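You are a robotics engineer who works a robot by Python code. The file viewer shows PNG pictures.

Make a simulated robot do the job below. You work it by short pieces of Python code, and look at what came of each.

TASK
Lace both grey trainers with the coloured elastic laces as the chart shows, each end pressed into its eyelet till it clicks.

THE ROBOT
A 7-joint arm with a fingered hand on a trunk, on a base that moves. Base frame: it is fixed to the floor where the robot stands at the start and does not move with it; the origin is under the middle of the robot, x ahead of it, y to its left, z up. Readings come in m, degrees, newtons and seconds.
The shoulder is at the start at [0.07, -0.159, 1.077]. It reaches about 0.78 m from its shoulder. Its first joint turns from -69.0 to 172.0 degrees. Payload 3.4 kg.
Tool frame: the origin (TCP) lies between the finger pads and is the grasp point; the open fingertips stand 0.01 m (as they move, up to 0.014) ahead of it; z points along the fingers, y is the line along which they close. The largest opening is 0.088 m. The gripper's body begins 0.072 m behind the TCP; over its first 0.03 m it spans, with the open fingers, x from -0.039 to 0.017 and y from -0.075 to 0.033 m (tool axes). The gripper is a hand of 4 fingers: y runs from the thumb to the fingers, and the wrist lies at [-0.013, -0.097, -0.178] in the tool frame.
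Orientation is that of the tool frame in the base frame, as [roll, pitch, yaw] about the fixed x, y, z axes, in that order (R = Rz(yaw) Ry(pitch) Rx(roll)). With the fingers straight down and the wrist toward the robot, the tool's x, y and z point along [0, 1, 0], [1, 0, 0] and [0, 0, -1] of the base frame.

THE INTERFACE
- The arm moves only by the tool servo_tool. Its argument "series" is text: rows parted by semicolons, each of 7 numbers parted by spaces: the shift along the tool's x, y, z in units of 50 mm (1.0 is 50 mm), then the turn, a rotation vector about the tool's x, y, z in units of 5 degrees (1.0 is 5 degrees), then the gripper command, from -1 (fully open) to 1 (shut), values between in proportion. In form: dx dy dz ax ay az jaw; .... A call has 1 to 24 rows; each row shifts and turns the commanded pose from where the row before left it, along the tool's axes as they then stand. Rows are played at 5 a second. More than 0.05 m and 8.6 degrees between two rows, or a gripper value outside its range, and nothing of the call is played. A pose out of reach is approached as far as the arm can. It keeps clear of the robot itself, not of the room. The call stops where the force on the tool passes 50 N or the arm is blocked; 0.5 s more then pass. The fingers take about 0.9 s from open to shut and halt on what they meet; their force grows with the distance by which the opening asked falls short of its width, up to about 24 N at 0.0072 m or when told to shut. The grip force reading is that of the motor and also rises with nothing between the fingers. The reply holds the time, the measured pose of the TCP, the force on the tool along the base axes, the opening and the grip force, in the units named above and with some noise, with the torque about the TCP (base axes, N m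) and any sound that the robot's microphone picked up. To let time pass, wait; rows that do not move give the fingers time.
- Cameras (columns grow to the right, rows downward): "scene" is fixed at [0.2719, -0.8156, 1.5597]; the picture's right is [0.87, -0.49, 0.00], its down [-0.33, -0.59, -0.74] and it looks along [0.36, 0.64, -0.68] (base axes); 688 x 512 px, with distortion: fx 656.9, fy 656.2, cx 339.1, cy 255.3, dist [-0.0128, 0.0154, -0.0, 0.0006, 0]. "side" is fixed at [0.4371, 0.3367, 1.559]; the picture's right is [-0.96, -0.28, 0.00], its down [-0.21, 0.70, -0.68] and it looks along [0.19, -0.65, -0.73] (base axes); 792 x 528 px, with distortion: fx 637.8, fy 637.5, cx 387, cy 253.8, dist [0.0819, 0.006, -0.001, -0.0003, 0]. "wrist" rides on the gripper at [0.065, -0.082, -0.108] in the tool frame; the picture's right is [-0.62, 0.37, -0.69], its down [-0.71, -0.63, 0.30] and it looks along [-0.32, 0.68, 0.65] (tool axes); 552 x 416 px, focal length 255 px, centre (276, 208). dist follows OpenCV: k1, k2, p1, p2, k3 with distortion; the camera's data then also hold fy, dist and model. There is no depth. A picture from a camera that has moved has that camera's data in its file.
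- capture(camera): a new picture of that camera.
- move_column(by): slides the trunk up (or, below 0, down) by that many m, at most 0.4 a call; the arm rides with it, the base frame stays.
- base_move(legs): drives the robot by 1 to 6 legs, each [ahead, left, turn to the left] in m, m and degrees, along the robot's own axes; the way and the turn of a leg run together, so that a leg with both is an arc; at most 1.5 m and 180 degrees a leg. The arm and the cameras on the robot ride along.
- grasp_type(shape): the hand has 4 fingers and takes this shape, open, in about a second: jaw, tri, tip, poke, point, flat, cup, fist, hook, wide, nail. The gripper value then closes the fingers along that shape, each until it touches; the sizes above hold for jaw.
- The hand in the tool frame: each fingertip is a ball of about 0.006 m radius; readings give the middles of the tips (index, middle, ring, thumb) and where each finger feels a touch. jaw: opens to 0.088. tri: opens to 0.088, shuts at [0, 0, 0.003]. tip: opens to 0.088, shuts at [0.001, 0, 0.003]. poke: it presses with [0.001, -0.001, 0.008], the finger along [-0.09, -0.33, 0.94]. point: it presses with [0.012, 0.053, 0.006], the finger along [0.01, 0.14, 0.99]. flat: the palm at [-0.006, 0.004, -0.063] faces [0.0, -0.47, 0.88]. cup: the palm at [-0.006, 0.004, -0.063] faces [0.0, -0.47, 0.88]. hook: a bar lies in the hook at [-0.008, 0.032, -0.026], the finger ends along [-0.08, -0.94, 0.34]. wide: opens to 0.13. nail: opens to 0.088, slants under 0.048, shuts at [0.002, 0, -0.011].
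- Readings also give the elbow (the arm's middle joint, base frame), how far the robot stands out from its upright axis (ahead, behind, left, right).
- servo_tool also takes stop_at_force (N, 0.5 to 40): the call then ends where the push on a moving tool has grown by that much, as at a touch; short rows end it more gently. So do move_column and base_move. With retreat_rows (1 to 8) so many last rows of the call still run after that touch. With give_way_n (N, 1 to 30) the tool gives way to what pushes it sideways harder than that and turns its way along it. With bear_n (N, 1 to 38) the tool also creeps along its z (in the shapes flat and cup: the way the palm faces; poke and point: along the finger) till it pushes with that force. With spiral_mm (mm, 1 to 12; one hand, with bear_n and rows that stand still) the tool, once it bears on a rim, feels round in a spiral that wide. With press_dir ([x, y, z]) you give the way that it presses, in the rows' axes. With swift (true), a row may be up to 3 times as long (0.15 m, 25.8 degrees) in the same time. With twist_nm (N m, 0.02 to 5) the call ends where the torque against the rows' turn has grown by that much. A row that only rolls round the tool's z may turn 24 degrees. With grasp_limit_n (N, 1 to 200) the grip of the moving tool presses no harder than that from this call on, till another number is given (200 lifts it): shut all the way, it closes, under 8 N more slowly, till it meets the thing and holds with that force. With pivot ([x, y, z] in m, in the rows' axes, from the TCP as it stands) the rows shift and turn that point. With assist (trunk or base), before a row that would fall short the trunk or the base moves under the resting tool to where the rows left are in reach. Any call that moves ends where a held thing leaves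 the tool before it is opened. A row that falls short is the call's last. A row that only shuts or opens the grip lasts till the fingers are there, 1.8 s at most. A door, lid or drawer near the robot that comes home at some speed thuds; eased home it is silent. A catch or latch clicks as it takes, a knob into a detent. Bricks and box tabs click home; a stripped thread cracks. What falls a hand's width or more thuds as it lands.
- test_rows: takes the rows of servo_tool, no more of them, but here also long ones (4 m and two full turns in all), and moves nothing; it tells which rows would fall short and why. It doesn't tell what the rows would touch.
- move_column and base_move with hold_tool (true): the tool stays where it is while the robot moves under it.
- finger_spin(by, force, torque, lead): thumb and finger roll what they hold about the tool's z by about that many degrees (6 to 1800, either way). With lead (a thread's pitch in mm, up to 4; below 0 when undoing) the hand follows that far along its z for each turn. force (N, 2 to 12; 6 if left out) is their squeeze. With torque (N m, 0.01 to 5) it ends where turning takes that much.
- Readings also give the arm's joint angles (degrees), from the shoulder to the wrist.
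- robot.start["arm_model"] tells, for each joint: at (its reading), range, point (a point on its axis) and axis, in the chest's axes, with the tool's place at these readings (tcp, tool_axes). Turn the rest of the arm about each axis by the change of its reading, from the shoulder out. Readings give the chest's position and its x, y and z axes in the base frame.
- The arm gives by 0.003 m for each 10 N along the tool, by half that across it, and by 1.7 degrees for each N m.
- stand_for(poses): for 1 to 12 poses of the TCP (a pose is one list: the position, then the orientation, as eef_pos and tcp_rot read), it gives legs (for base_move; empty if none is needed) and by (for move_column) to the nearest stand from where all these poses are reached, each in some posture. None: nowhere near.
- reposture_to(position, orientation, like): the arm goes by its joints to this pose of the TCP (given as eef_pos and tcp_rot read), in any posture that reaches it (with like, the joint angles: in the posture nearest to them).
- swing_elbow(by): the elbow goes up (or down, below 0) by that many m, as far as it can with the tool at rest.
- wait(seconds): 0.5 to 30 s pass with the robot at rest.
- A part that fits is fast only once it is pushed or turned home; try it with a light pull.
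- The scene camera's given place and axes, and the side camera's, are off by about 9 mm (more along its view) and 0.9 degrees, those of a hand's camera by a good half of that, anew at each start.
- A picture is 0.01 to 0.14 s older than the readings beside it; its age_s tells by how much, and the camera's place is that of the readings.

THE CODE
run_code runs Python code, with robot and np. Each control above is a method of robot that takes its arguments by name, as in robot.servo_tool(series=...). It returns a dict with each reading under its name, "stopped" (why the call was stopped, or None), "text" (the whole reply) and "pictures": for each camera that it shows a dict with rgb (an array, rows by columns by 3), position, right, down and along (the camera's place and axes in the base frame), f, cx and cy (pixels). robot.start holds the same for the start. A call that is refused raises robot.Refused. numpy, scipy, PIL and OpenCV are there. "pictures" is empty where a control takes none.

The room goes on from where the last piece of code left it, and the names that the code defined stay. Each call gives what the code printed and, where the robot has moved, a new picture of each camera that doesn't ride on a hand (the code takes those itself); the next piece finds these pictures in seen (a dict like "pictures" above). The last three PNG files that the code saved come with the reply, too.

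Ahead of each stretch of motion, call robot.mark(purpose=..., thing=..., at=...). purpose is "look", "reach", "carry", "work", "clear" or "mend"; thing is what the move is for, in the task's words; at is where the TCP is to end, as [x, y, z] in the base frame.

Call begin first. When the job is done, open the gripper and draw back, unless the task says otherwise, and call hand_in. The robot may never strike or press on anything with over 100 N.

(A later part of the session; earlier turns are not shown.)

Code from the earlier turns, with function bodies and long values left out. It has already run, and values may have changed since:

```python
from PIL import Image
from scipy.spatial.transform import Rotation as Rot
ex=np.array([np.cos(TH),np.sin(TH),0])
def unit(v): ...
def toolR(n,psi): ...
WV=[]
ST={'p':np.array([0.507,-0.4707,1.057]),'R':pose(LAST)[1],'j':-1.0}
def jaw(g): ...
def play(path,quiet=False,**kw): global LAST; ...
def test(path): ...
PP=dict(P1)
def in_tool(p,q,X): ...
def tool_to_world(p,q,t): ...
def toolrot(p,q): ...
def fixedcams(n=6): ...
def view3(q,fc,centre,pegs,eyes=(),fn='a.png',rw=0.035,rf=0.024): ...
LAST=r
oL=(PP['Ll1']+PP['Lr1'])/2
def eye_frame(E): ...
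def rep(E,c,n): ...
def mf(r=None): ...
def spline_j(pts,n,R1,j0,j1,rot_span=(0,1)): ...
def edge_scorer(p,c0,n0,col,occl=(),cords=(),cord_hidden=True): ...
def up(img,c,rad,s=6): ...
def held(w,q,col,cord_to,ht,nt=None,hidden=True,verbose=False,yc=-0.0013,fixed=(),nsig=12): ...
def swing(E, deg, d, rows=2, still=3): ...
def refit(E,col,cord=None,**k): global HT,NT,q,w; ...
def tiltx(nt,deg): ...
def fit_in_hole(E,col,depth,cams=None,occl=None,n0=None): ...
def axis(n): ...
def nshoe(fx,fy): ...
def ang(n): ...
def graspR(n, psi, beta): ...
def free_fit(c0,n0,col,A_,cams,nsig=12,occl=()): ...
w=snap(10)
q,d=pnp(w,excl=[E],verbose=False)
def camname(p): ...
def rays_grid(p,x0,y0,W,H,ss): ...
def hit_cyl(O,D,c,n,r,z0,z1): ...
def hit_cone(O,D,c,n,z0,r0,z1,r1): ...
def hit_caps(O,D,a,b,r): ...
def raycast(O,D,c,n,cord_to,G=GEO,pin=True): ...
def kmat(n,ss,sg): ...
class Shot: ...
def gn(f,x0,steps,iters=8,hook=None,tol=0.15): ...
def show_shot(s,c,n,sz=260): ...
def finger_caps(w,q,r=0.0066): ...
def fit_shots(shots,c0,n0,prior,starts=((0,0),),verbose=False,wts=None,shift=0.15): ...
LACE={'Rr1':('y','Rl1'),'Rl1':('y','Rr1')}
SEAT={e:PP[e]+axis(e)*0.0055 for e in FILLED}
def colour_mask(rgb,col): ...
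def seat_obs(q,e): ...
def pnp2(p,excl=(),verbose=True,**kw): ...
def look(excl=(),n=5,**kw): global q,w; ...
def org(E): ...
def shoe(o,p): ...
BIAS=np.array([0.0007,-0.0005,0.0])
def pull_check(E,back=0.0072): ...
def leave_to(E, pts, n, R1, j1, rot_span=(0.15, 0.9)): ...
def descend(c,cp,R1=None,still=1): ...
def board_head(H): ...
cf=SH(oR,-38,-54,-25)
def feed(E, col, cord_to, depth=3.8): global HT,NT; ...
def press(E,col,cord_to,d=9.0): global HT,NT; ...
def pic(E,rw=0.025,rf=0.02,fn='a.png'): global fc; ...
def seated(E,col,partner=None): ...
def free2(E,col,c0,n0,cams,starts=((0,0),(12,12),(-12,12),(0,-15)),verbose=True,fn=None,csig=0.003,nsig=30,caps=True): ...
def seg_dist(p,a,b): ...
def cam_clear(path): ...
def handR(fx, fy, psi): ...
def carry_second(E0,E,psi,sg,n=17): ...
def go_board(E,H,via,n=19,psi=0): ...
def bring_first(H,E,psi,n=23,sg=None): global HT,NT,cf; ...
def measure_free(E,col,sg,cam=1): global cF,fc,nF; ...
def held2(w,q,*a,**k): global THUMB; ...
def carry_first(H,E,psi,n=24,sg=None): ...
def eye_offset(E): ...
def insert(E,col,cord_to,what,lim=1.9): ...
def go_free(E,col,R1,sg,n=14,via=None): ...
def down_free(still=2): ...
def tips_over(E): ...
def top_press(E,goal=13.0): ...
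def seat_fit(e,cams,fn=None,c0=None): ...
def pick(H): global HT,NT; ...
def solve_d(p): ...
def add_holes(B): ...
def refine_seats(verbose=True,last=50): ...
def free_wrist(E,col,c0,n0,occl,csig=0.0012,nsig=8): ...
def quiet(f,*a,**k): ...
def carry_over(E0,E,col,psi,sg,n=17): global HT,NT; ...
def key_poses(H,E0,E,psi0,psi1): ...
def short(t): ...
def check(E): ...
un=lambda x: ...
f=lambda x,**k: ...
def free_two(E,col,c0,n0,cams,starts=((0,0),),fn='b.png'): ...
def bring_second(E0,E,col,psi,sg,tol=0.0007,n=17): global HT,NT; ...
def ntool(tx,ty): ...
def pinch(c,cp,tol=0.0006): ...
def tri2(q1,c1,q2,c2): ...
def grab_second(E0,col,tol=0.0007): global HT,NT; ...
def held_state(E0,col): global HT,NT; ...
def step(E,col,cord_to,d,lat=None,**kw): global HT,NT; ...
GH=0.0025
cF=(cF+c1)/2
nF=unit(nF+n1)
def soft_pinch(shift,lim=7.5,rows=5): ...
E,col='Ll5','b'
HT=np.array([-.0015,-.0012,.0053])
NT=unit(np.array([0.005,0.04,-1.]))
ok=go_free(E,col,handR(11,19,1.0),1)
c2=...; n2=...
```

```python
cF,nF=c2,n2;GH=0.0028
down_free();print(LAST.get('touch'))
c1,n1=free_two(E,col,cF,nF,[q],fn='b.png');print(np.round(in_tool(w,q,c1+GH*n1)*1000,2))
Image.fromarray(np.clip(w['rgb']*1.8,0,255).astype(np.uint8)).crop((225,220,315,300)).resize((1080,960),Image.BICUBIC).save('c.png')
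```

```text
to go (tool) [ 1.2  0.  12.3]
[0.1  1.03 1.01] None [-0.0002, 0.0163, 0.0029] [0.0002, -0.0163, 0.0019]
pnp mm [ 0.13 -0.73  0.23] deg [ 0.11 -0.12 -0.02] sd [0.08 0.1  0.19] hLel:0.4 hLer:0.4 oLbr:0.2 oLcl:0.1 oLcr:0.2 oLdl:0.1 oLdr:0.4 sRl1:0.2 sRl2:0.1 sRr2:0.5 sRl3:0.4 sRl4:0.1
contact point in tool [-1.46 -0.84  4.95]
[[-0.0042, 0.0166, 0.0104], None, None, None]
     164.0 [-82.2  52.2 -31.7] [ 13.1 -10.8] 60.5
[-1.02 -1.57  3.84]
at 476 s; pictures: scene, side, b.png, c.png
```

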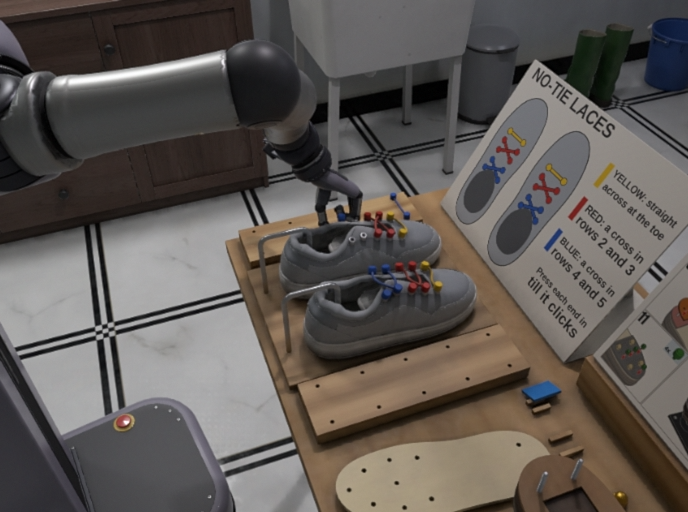

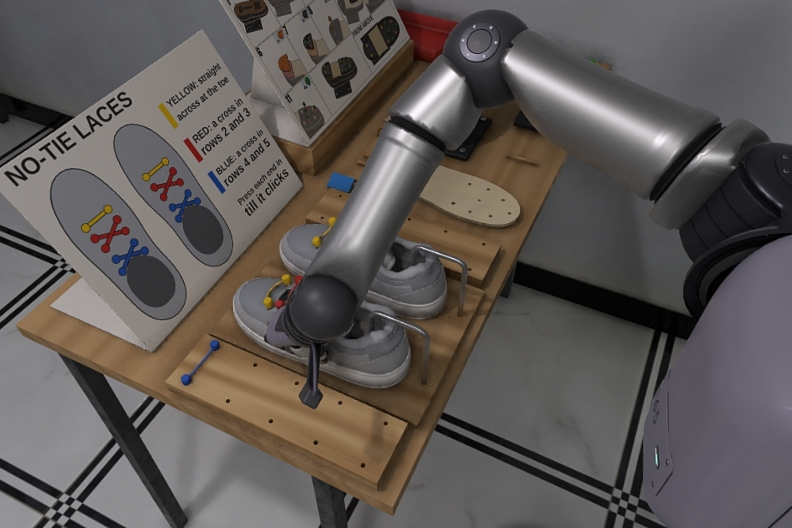

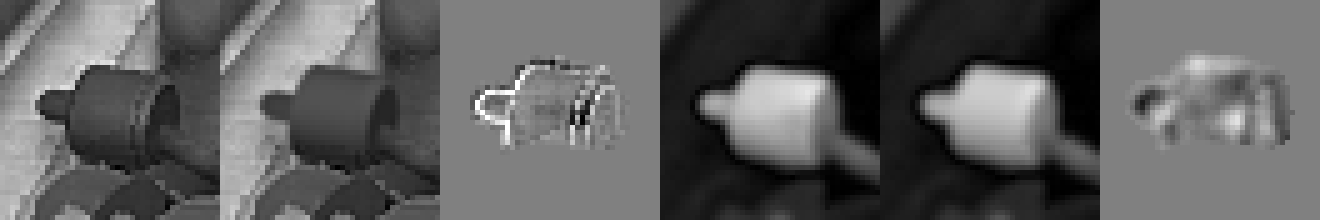

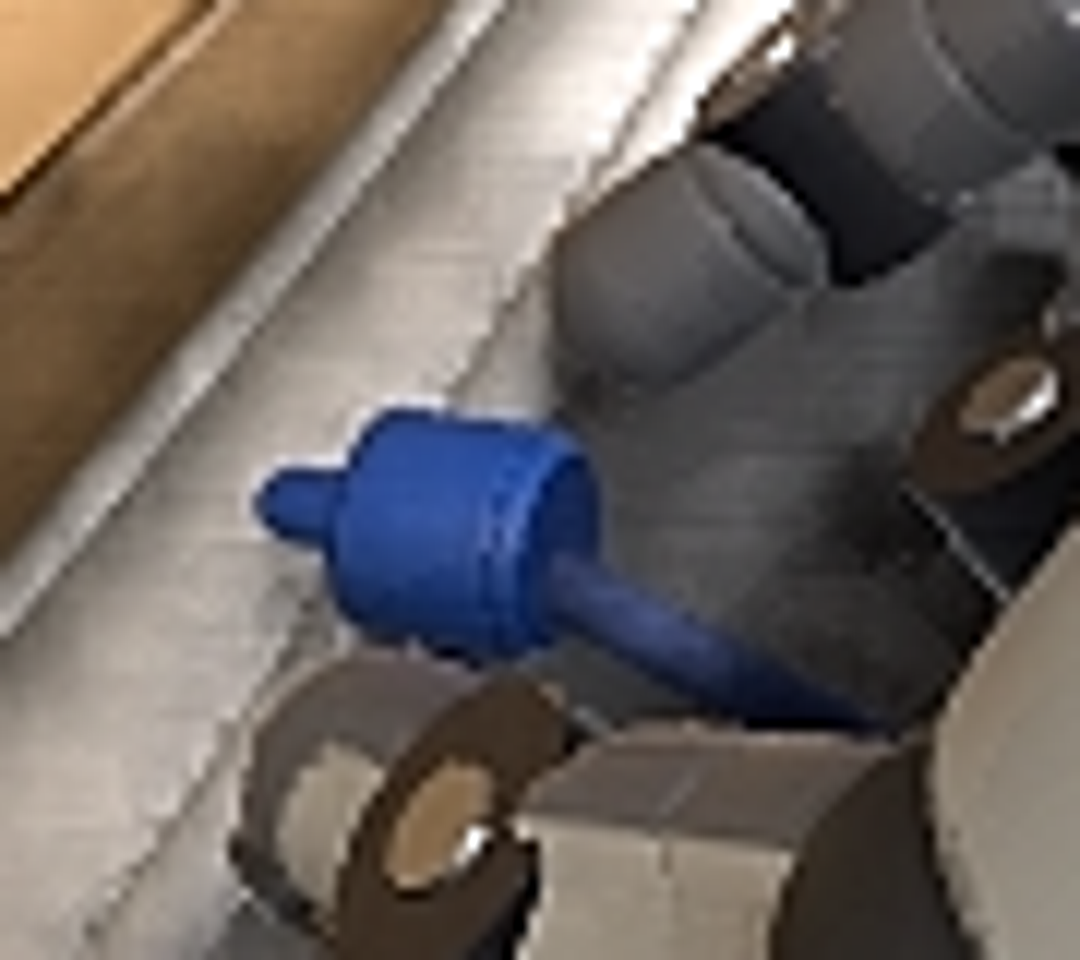

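```python
cF=(cF+c1)/2;nF=unit(nF+n1);outv=unit(np.cross(nF,ex))
p_=ST['p']-outv*0.0009;R_=Rot.from_rotvec(nF*np.radians(1.5)).as_matrix()@ST['R']
r=play([(p_,R_,jaw(.017)),(p_,R_,jaw(.017))]+[(p_,R_,1.0)]*4,quiet=True,grasp_limit_n=7.5)
print(mf(),r['finger_gap'],r['finger_force'],r['stopped'],r['fingertips'][0],r['fingertips'][3],r.get('touch'))
E0,E='Ll5','Lr4'
held_state(E0,col)
Image.fromarray(np.clip(w['rgb']*1.8,0,255).astype(np.uint8)).crop((225,220,315,300)).resize((1080,960),Image.BICUBIC).save('c.png')
```

```text
[0.25 1.43 0.43] 0.0088 3.6 None [0.0013, 0.0098, 0.003] [0.0008, -0.0111, 0.0021] [[0.0003, 0.0073, 0.0041], None, None, [0.0005, -0.0062, 0.0026]]
     186.2 [ 1.38 -0.74  5.56] [-27.8   2.9]
offset -1.12 height of pinch 2.81
at 478 s; pictures: scene, side, b.png, c.png
```

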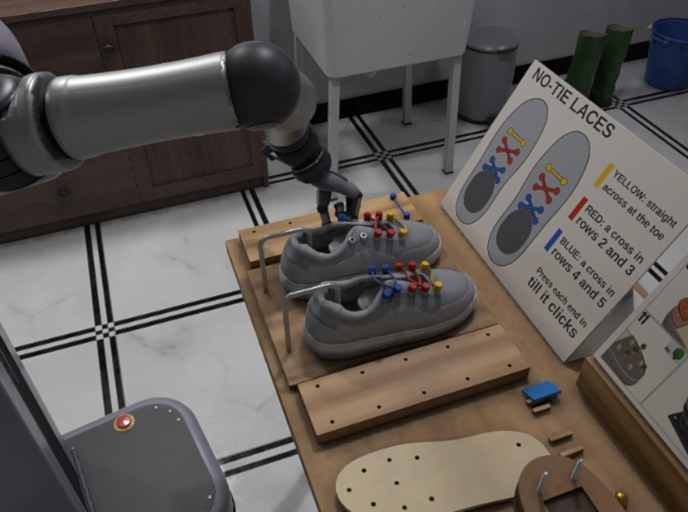

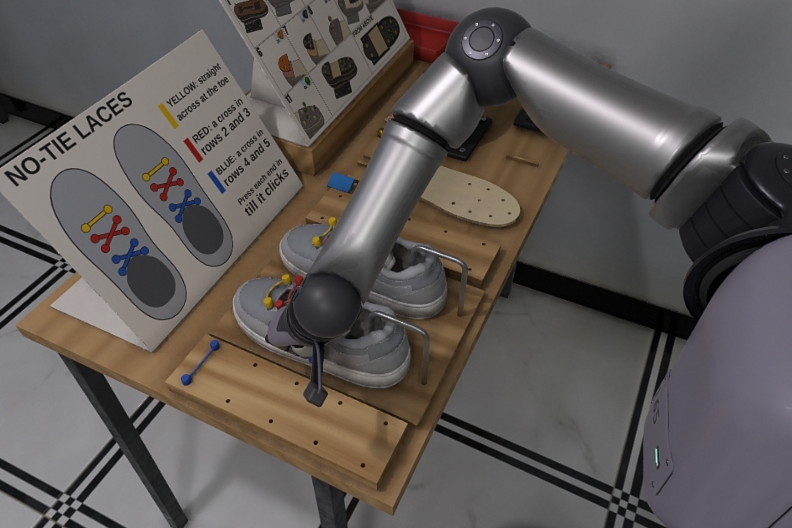

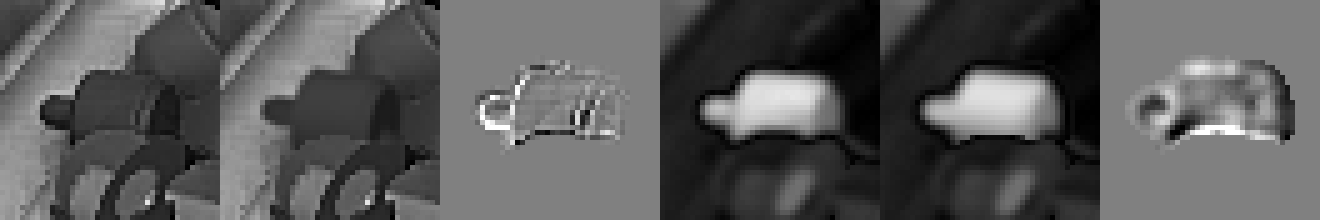

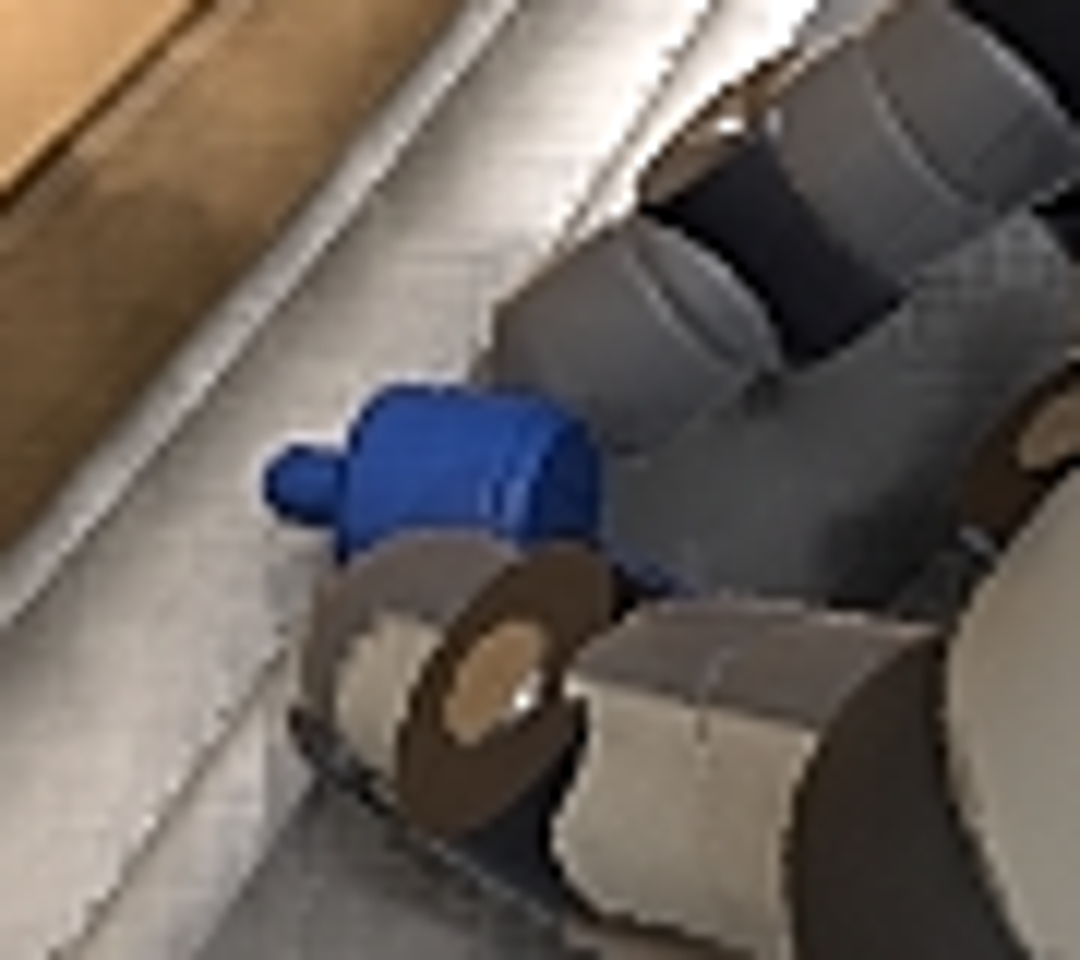

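```python
ok=carry_over(E0,E,col,45,1);print(ok,LAST['touch'],LAST['finger_gap'],LAST['finger_force'],LAST['elbow'])
if ok:
    fc=fixedcams(8)
    c,n_,HT2,NT2=held2(w,q,col,SEAT[E0],HT,NT,fixed=[fc[0]],fn='b.png',ysig=10);rep(E,c,n_)
```

```text
cord [59, 55, 50, 44, 38, 32, 27, 26, 27, 29, 34, 42, 49, 54, 57, 58, 59, 59] camera 77
every row is in reach
clock=481.8 pos=[0.6733, -0.1752, 0.9227] rot=[163.5, 10.4, 119.4] force=[1.2, -0.4, 0.3] gap=0.0099 force=3.2 joint angles=[122.0, 76.2, 29.8, 119.2, 20.5, 17.8, -121.1] | stopped: None | touch: [[0.0005, 0.0064, 0.0029], -, -, [0.0004, -0.0054, 0.0027]] / joints allow a turn about the tool's z of: [340.0, -200.0]
[] [0.0013, 0.0098, 0.003] [0.0017, -0.011, 0.0025]
pnp mm [-1.9   0.05  0.67] deg [ 0.13 -0.07 -0.01] sd [0.13 0.16 0.41] Lr5:0.2 hLel:0.6 oLcl:0.1 oLdl:0.0 oLdr:0.4 sRl2:0.4 sLl3:0.6 sLl5:0.5
     208.3 [ 0.61 -0.53  6.08] [-26.2  -0.6]
     209.0 [ 0.53 -0.39  6.24] [-25.9  -1.5]
     209.3 [ 0.79 -0.72  5.75] [-26.   -0.8]
Lr4 tip (eyelet axes) [-0.48 -0.88  6.8 ] tilt [-4.1 -1.4] centre [-1.4 -1.2 19.8]
True [[0.0005, 0.0064, 0.0029], None, None, [0.0004, -0.0054, 0.0027]] 0.0099 3.2 [0.3321, -0.3806, 1.212]
     237.0 [ 0.49 -0.35  6.26] [-26.7  -0.3]
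     237.9 [ 0.38 -0.21  6.45] [-26.6  -0.9]
     238.2 [ 0.26 -0.17  6.54] [-26.7  -0.1]
Lr4 tip (eyelet axes) [-0.33 -0.85  6.69] tilt [-3.6 -1.5] centre [-1.1 -1.2 19.7]
at 482 s; pictures: scene, side, a.png, b.png
```

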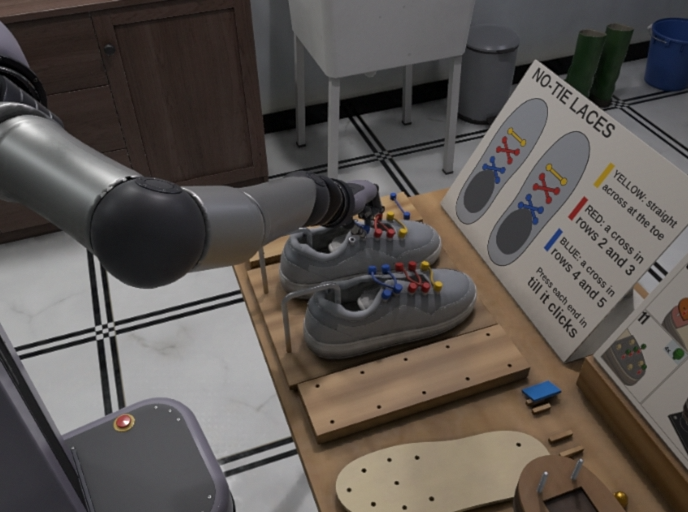

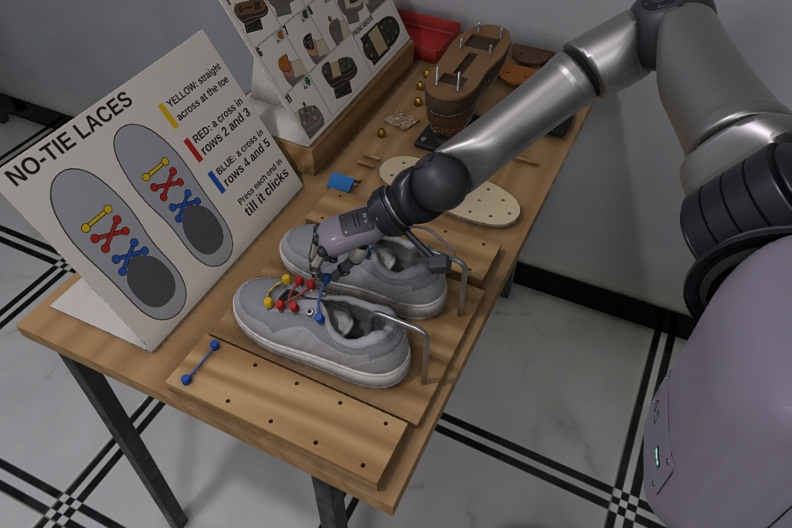

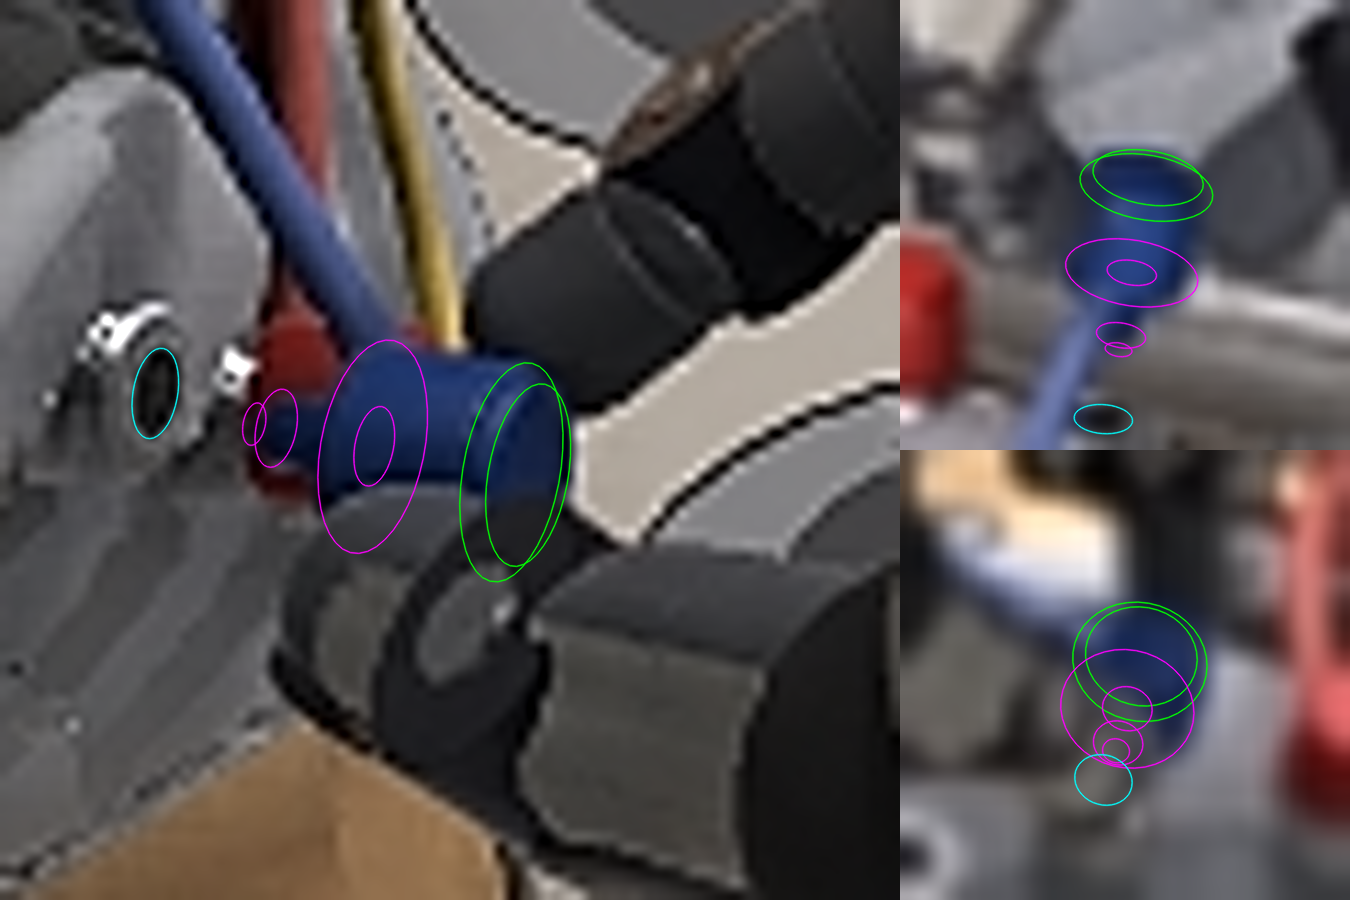

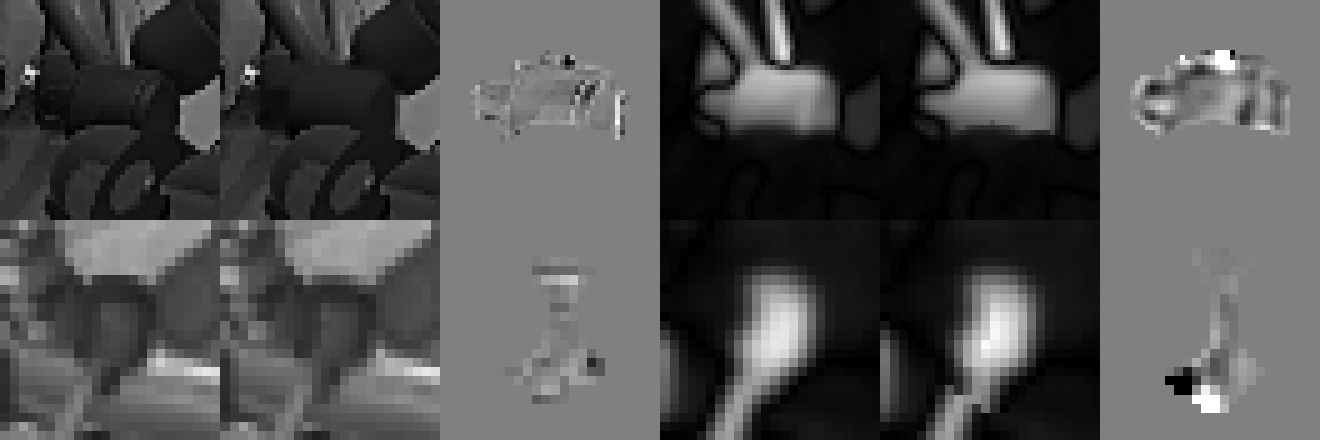

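```python
HT,NT=HT2,NT2
robot.mark(purpose='work',thing='blue lace, second end into left shoe eyelet r4',at=list(PP[E]+axis(E)*0.010))
print(feed(E,col,SEAT[E0],depth=4.5));print(LAST['touch'],LAST['finger_gap'],LAST['finger_force']);pic(E)
print(np.round(in_tool(w,q,PP[E]+axis(E)*0.0103)*1000,2),np.round(np.degrees(np.arcsin(toolrot(w,q).T@axis(E))),1))
```

```text
Lr4 tip (eyelet axes) [ 0.02 -0.36  1.66] tilt [ 0.1 -0.2] centre [ 0.1 -0.4 14.7]
F [0.18 0.86 3.26] 7.4 0.0086 None [] [0.0013, 0.0098, 0.003] [-0.0004, -0.0091, 0.002]
     161.2 [-0.48  0.62  5.27] [-27.6   1.2]
Lr4 tip (eyelet axes) [-0.2   0.86 -2.16] tilt [1.7 0.3] centre [ 0.2  0.9 10.8]
True
[[0.0003, 0.0071, 0.0032], None, None, [-0.0005, -0.0042, 0.0022]] 0.0086 7.4
[-0.71 -0.18  5.98] [-26.6  -0.2 -63.4]
at 485 s; pictures: scene, side, a.png
```

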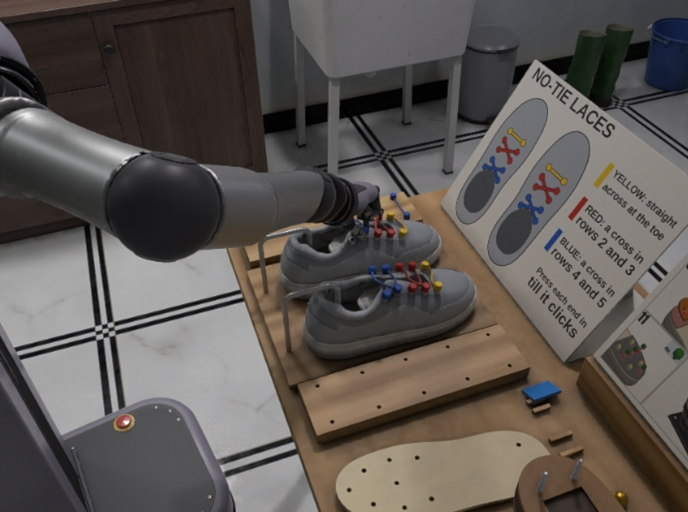

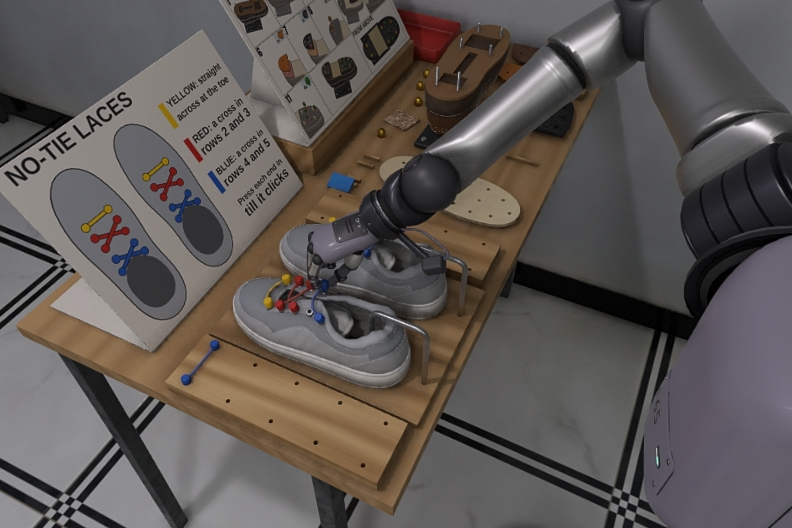

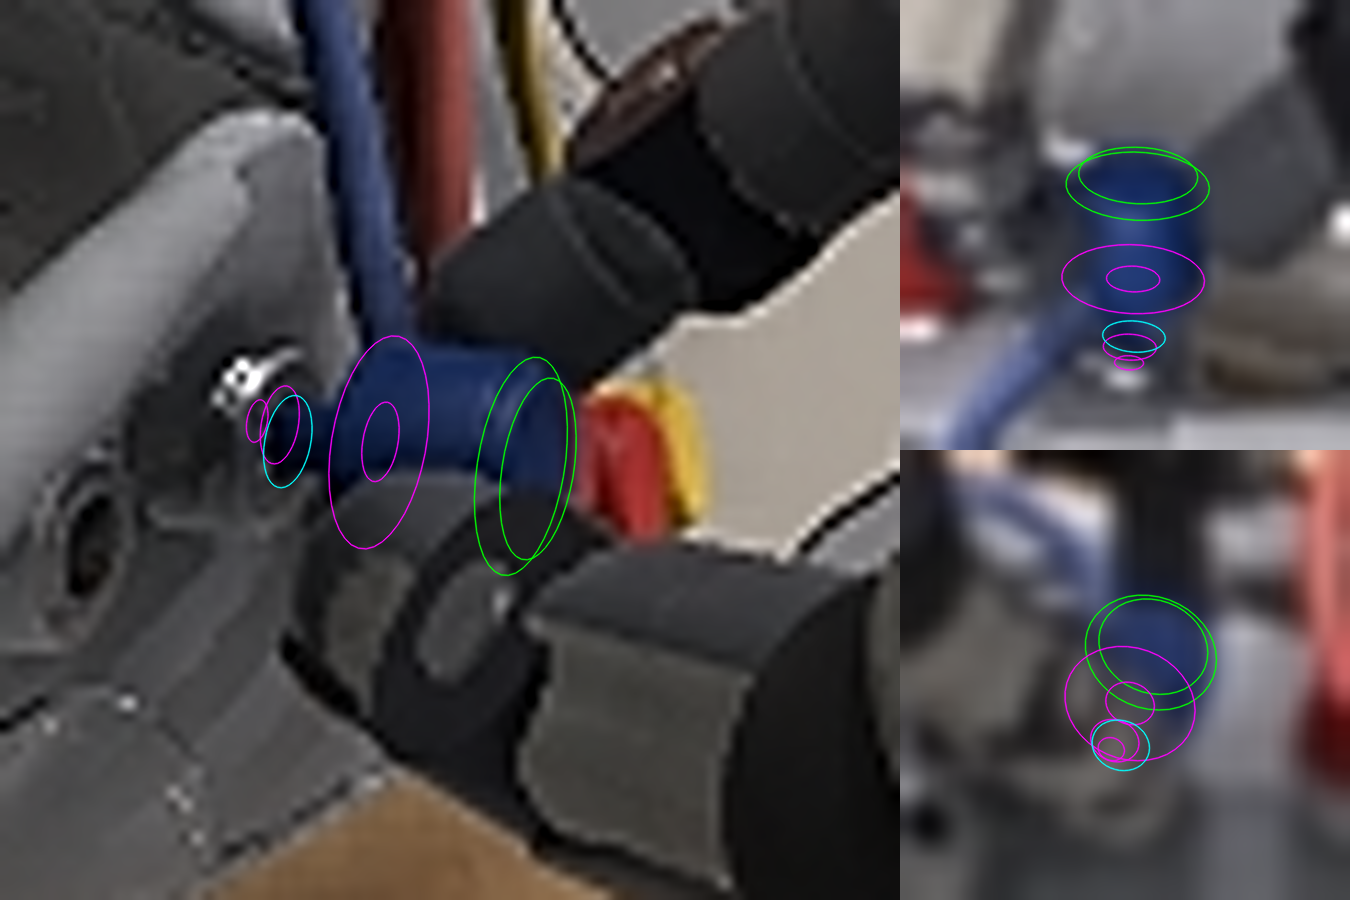

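```python
ok=step(E,col,SEAT[E0],8.5,lat=[0,0],grasp_limit_n=8.5);print(ok);pic(E)
```

```text
push [ 0.   0.  -8.5] F [-1.26  1.1  10.82] grip 8.6 0.0072 None ['touch: [[-0.0003, 0.0061, 0.0037], -, -, [-0.003, -0.0052, 0.0031]]']
[] [0.0013, 0.0098, 0.003] [-0.003, -0.0092, 0.0028]
     217.6 [-2.58  0.67  2.99] [-26.3  -4.2]
Lr4 tip (eyelet axes) [ 0.88  1.88 -4.35] tilt [-3.3 -2.6] centre [0.1 1.3 8.6]
offset -1.59 height of pinch -0.66
False
at 486 s; pictures: scene, side, a.png
```

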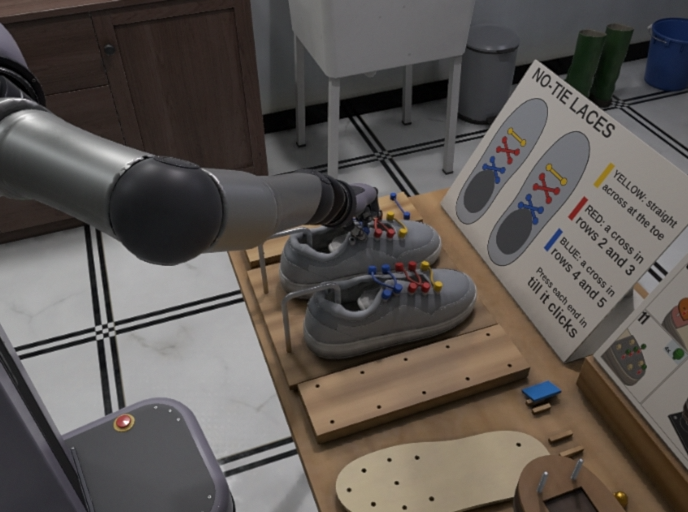

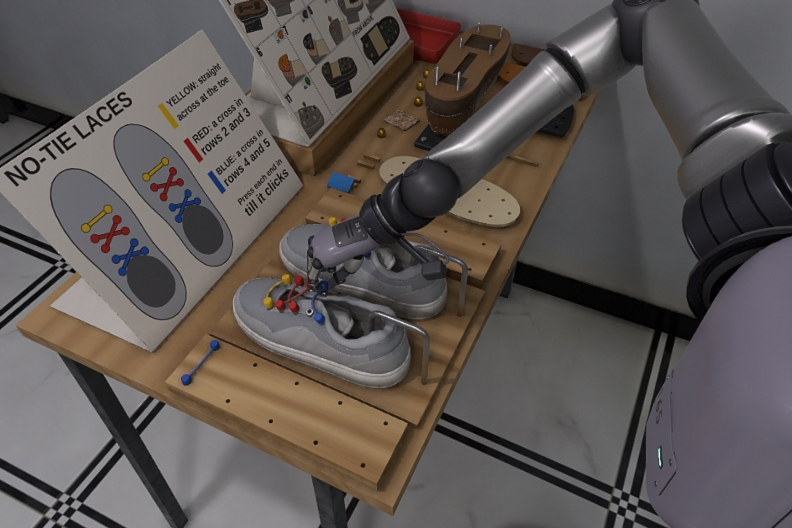

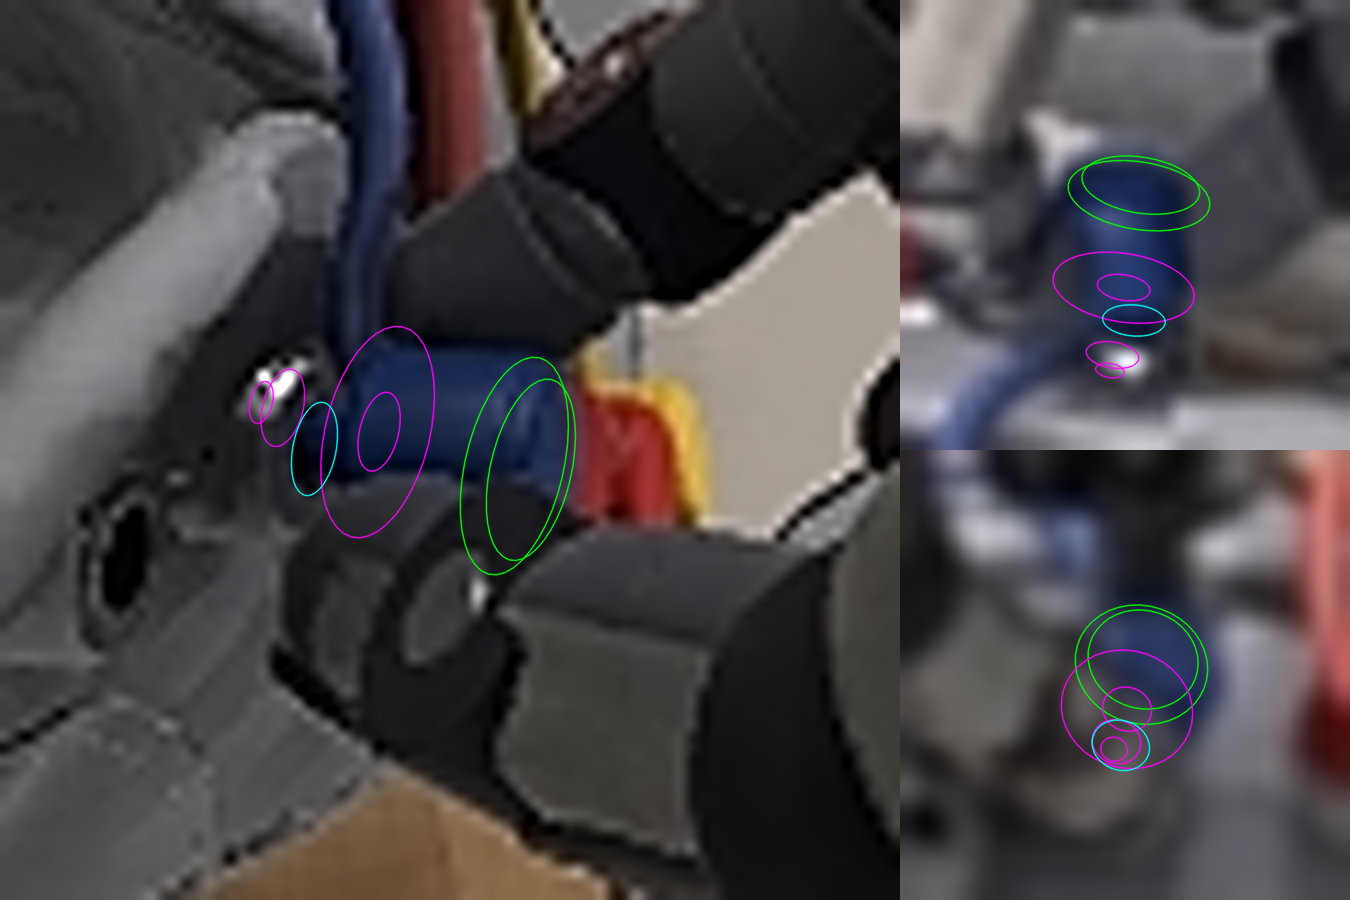

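```python
ok=step(E,col,SEAT[E0],1.0,lat=[-0.85,0.75],grasp_limit_n=10);print(ok);pic(E)
```

```text
push [-0.85  0.75 -1.  ] F [-0.3   0.32 11.61] grip 10.2 0.0064 None ['touch: [[0.0002, 0.0065, 0.0027], -, -, [-0.0047, -0.0049, 0.003]]']
[] [0.0001, 0.0091, 0.0029] [-0.003, -0.0092, 0.0028]
     212.8 [-2.52 -0.11  1.96] [-26.6  -3.4]
Lr4 tip (eyelet axes) [-1.2   2.11 -4.41] tilt [-2.6 -2.3] centre [-1.8  1.6  8.6]
offset -0.56 height of pinch -1.28
False
at 487 s; pictures: scene, side, a.png
```

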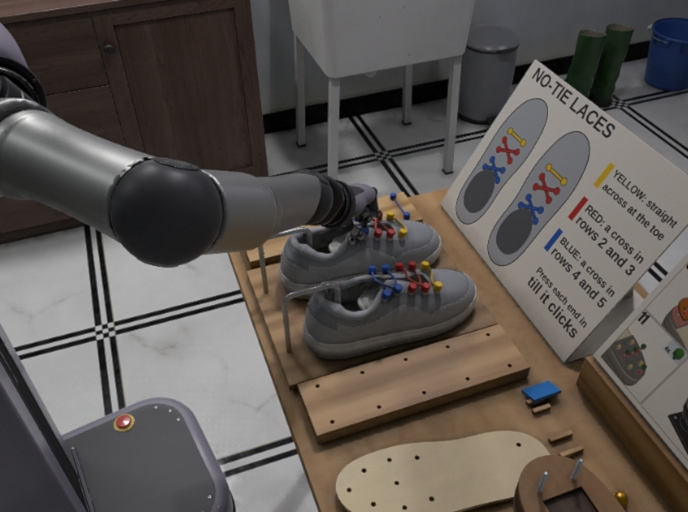

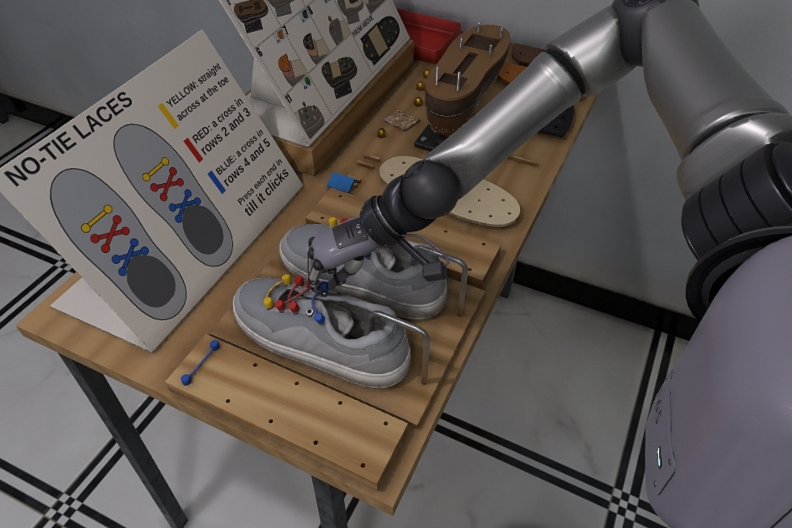

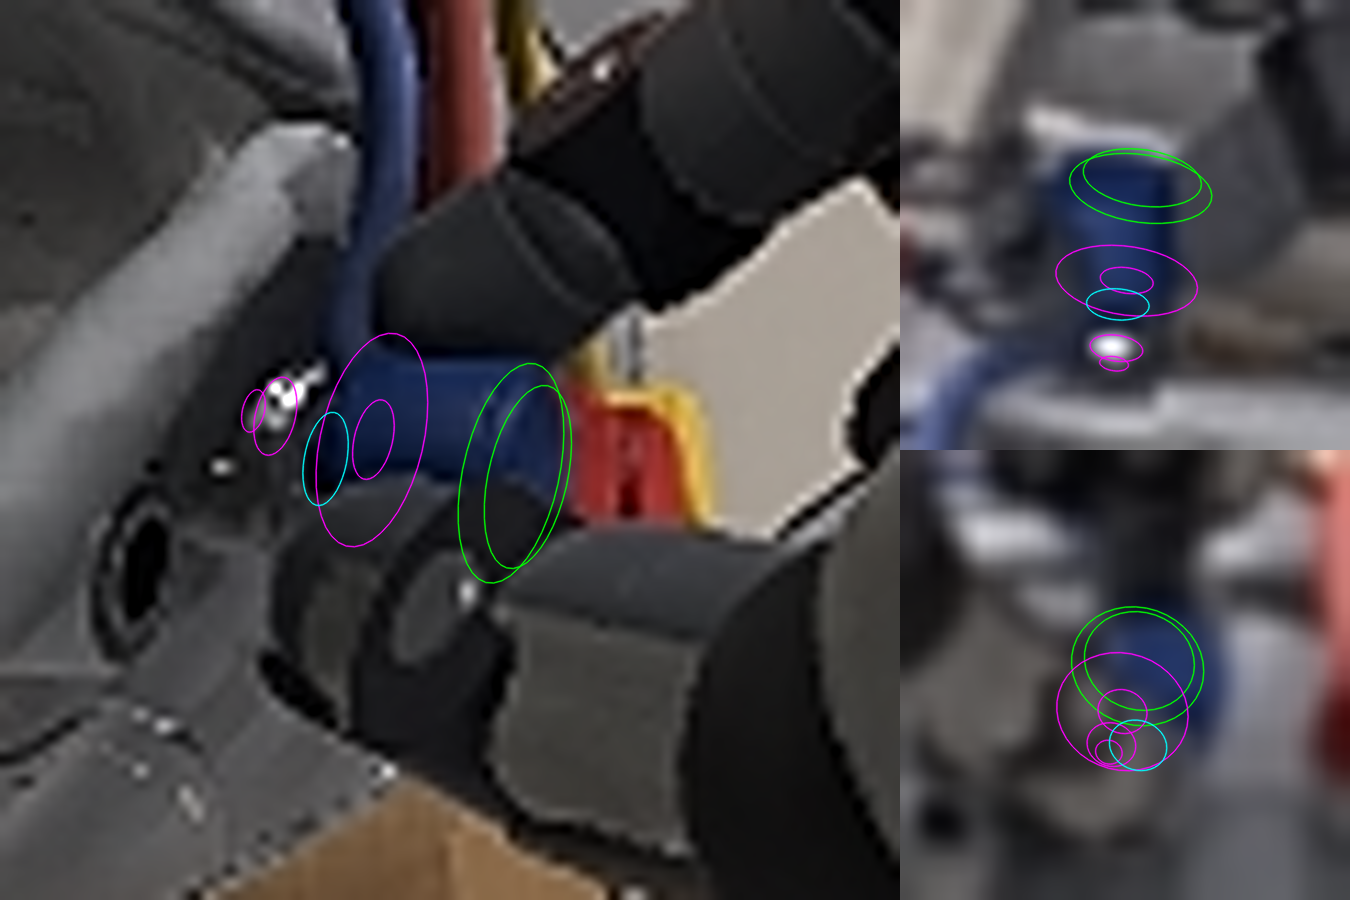

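```python
print(LAST['text'])
fc=fixedcams(10);look(excl=[E],n=6)
ims=[]
for s in (6.5,7.5,8.5):
    c=PP[E]+axis(E)*s/1000;view3(q,fc,PP[E]+axis(E)*0.008,[(c,axis(E))],fn='t.png',rw=0.02,rf=0.02);ims.append(np.array(Image.open('t.png'))[200:700,200:800])
Image.fromarray(np.clip(np.hstack(ims)*1.6,0,255).astype(np.uint8)).resize((1620,450)).save('a.png')
ft=np.array(LAST['fingertips'])
for i in (0,3): print(np.round((tool_to_world(w,q,ft[i])-PP[E])@eye_frame(E)*1000,1),shoe(oL,tool_to_world(w,q,ft[i])))
print(shoe(oL,PP[E]),ang(axis(E)),[ (e,ang(axis(e))) for e in ('Lr3','Lr5','Rr4','Rl4','Ll4')])
```

```text
clock: 486.6
eef_pos: [0.6729, -0.1666, 0.9087]
tcp_rot: [166.7, 9.6, 121.3]
wrist_force: [0.4, -3.3, 9.9]
mean force: [-0.47, -3.91, 10.93]
wrist_torque: [-0.02, -0.03, -0.05]
finger_gap: 0.0064
finger_force: 10.2
shape: tip
fingertips: [[0.0001, 0.0091, 0.0029], [-0.0077, -0.0019, -0.0489], [-0.0215, -0.0032, -0.0547], [-0.003, -0.0092, 0.0028]]
touch: [[0.0002, 0.0065, 0.0027], -, -, [-0.0047, -0.0049, 0.003]]
joint angles: [119.2, 71.1, 30.5, 117.1, 22.5, 17.2, -119.9]
elbow: [0.3515, -0.3691, 1.2179]
joints allow a turn about the tool's z of: [350.0, -190.0]
trunk travel left (down, up): [-0.81, 0.03]
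robot x, y, heading: [0.181, 0.0508, -0.2]
stands out: [0.519, 0.244, 0.247, 0.494]
chest position: [0.1785, 0.0476, 1.1886]
chest axes: [[1.0, -0.0014, 0.001], [0.0014, 1.0, 0.0015], [-0.001, -0.0015, 1.0]]
pnp mm [-1.64  0.58  0.78] deg [ 0.2  -0.05 -0.12] sd [0.14 0.17 0.31] Lr5:0.6 hLel:0.4 oLbr:0.6 oLcl:0.0 oLcr:0.5 oLdl:0.1 oLdr:0.5 sRl2:0.4 sLl5:0.3
[3.3 9.5 6.5] [-58.4 -12.9  26.4]
[-7.6 -5.4  8. ] [-69.3 -27.5  22.8]
[-62.1 -19.4  17. ] [  2.8 -21.4] [('Lr3', array([  5.5, -16.3])), ('Lr5', array([  7.9, -23.9])), ('Rr4', array([  4. , -20.9])), ('Rl4', array([ 2.8, 21.4])), ('Ll4', array([ 4. , 20.9]))]
at 487 s; pictures: t.png, a.png
```

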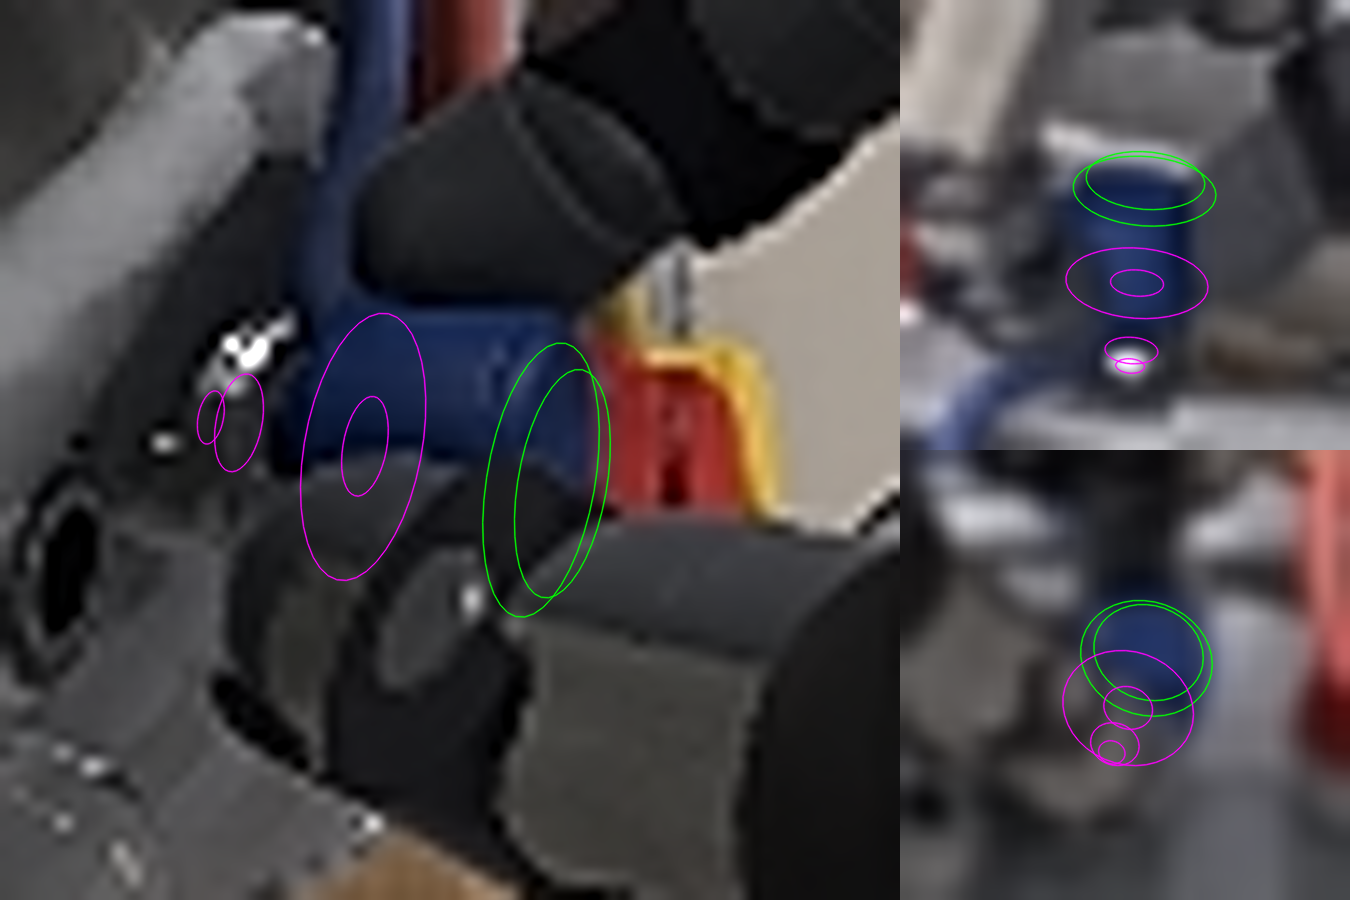

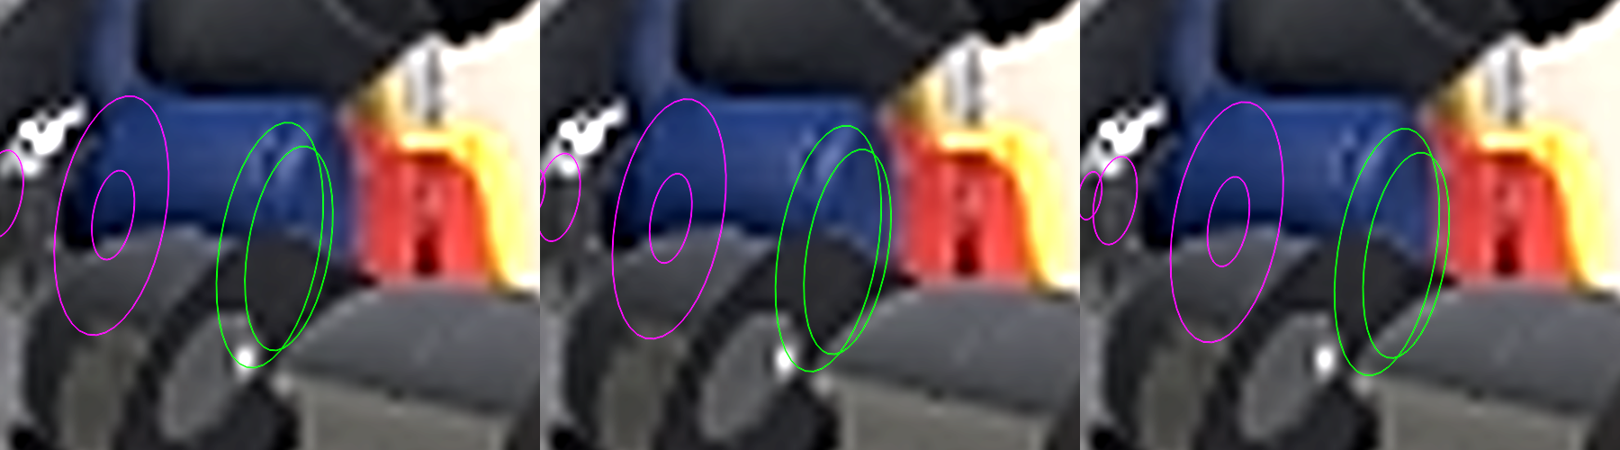

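```python
def to_top(E,psi,ease):
    a=axis(E);p=ST['p'].copy();R=ST['R'].copy();R1=toolR(a,psi);jo=jaw(.018)
    p1=p+a*ease;goal=PP[E]+a*0.027-BIAS
    path=[(p+a*ease*.6,R,1.0),(p1,R,1.0),(p1,R,jo)]
    ups=spline_j([p1,p1+a*0.006,goal],6,R1,jo,jo,(0.25,1.0))
    path2=ups+[(goal,R1,1.0)]*2
    t=test(path+path2);print(t.split('\n')[0],'camera',cam_clear(path+path2),'start',np.round((p1-PP[E])@eye_frame(E)*1000,1))
    if not t.startswith('every row') or cam_clear(path+path2)<16: print(t);return False
    robot.mark(purpose='mend',thing='blue lace end, let go to press it from the top',at=list(goal))
    r=play(path,quiet=True);print(np.round(mf()@eye_frame(E),2),r['stopped'])
    r=play(path2,quiet=True,grasp_limit_n=4);print(np.round(mf()@eye_frame(E),2),r['stopped'],r['fingertips'][0],r['fingertips'][3],r.get('touch'))
    look(excl=[E]);print('tips',np.round(tips_over(E),1));return True
print(np.round((ST['p']-np.array(LAST['eef_pos']))@eye_frame(E)*1000,1),BIAS)
ok=to_top(E,45,0.0058)
if ok:
    fc=fixedcams(8);LACE[E]=(col,E0);c,n_=seat_fit(E,[q,fc[0]],fn='b.png',c0=PP[E]+axis(E)*0.0078)
    view3(q,fc,c,[(c,n_)],fn='a.png',rw=0.025,rf=0.025)
```

```text
[ 1.4  0.8 -4. ] [ 0.0007 -0.0005  0.    ]
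every row is in reach camera 67 start [-0.8  4.1 10.4]
[-0.28 -0.16 -0.27] None
[-0.14  0.26  0.09] None [0.0027, 0.0035, 0.0029] [0.0002, -0.0064, 0.0014] None
pnp mm [-0.44 -1.01  0.53] deg [ 0.19  0.14 -0.03] sd [0.14 0.15 0.36] Lr5:0.2 hLel:0.3 oLbl:0.1 oLcl:0.1 oLdl:0.1 sRl2:0.4 sLl1:0.2 sLl3:0.5 sLl5:0.5
tips [-5.7 -2.1 23.8]
Lr4 centre [ 0.14 -0.1   7.36] tilt [ 2.6 -3.7]
at 491 s; pictures: scene, side, b.png, a.png
```

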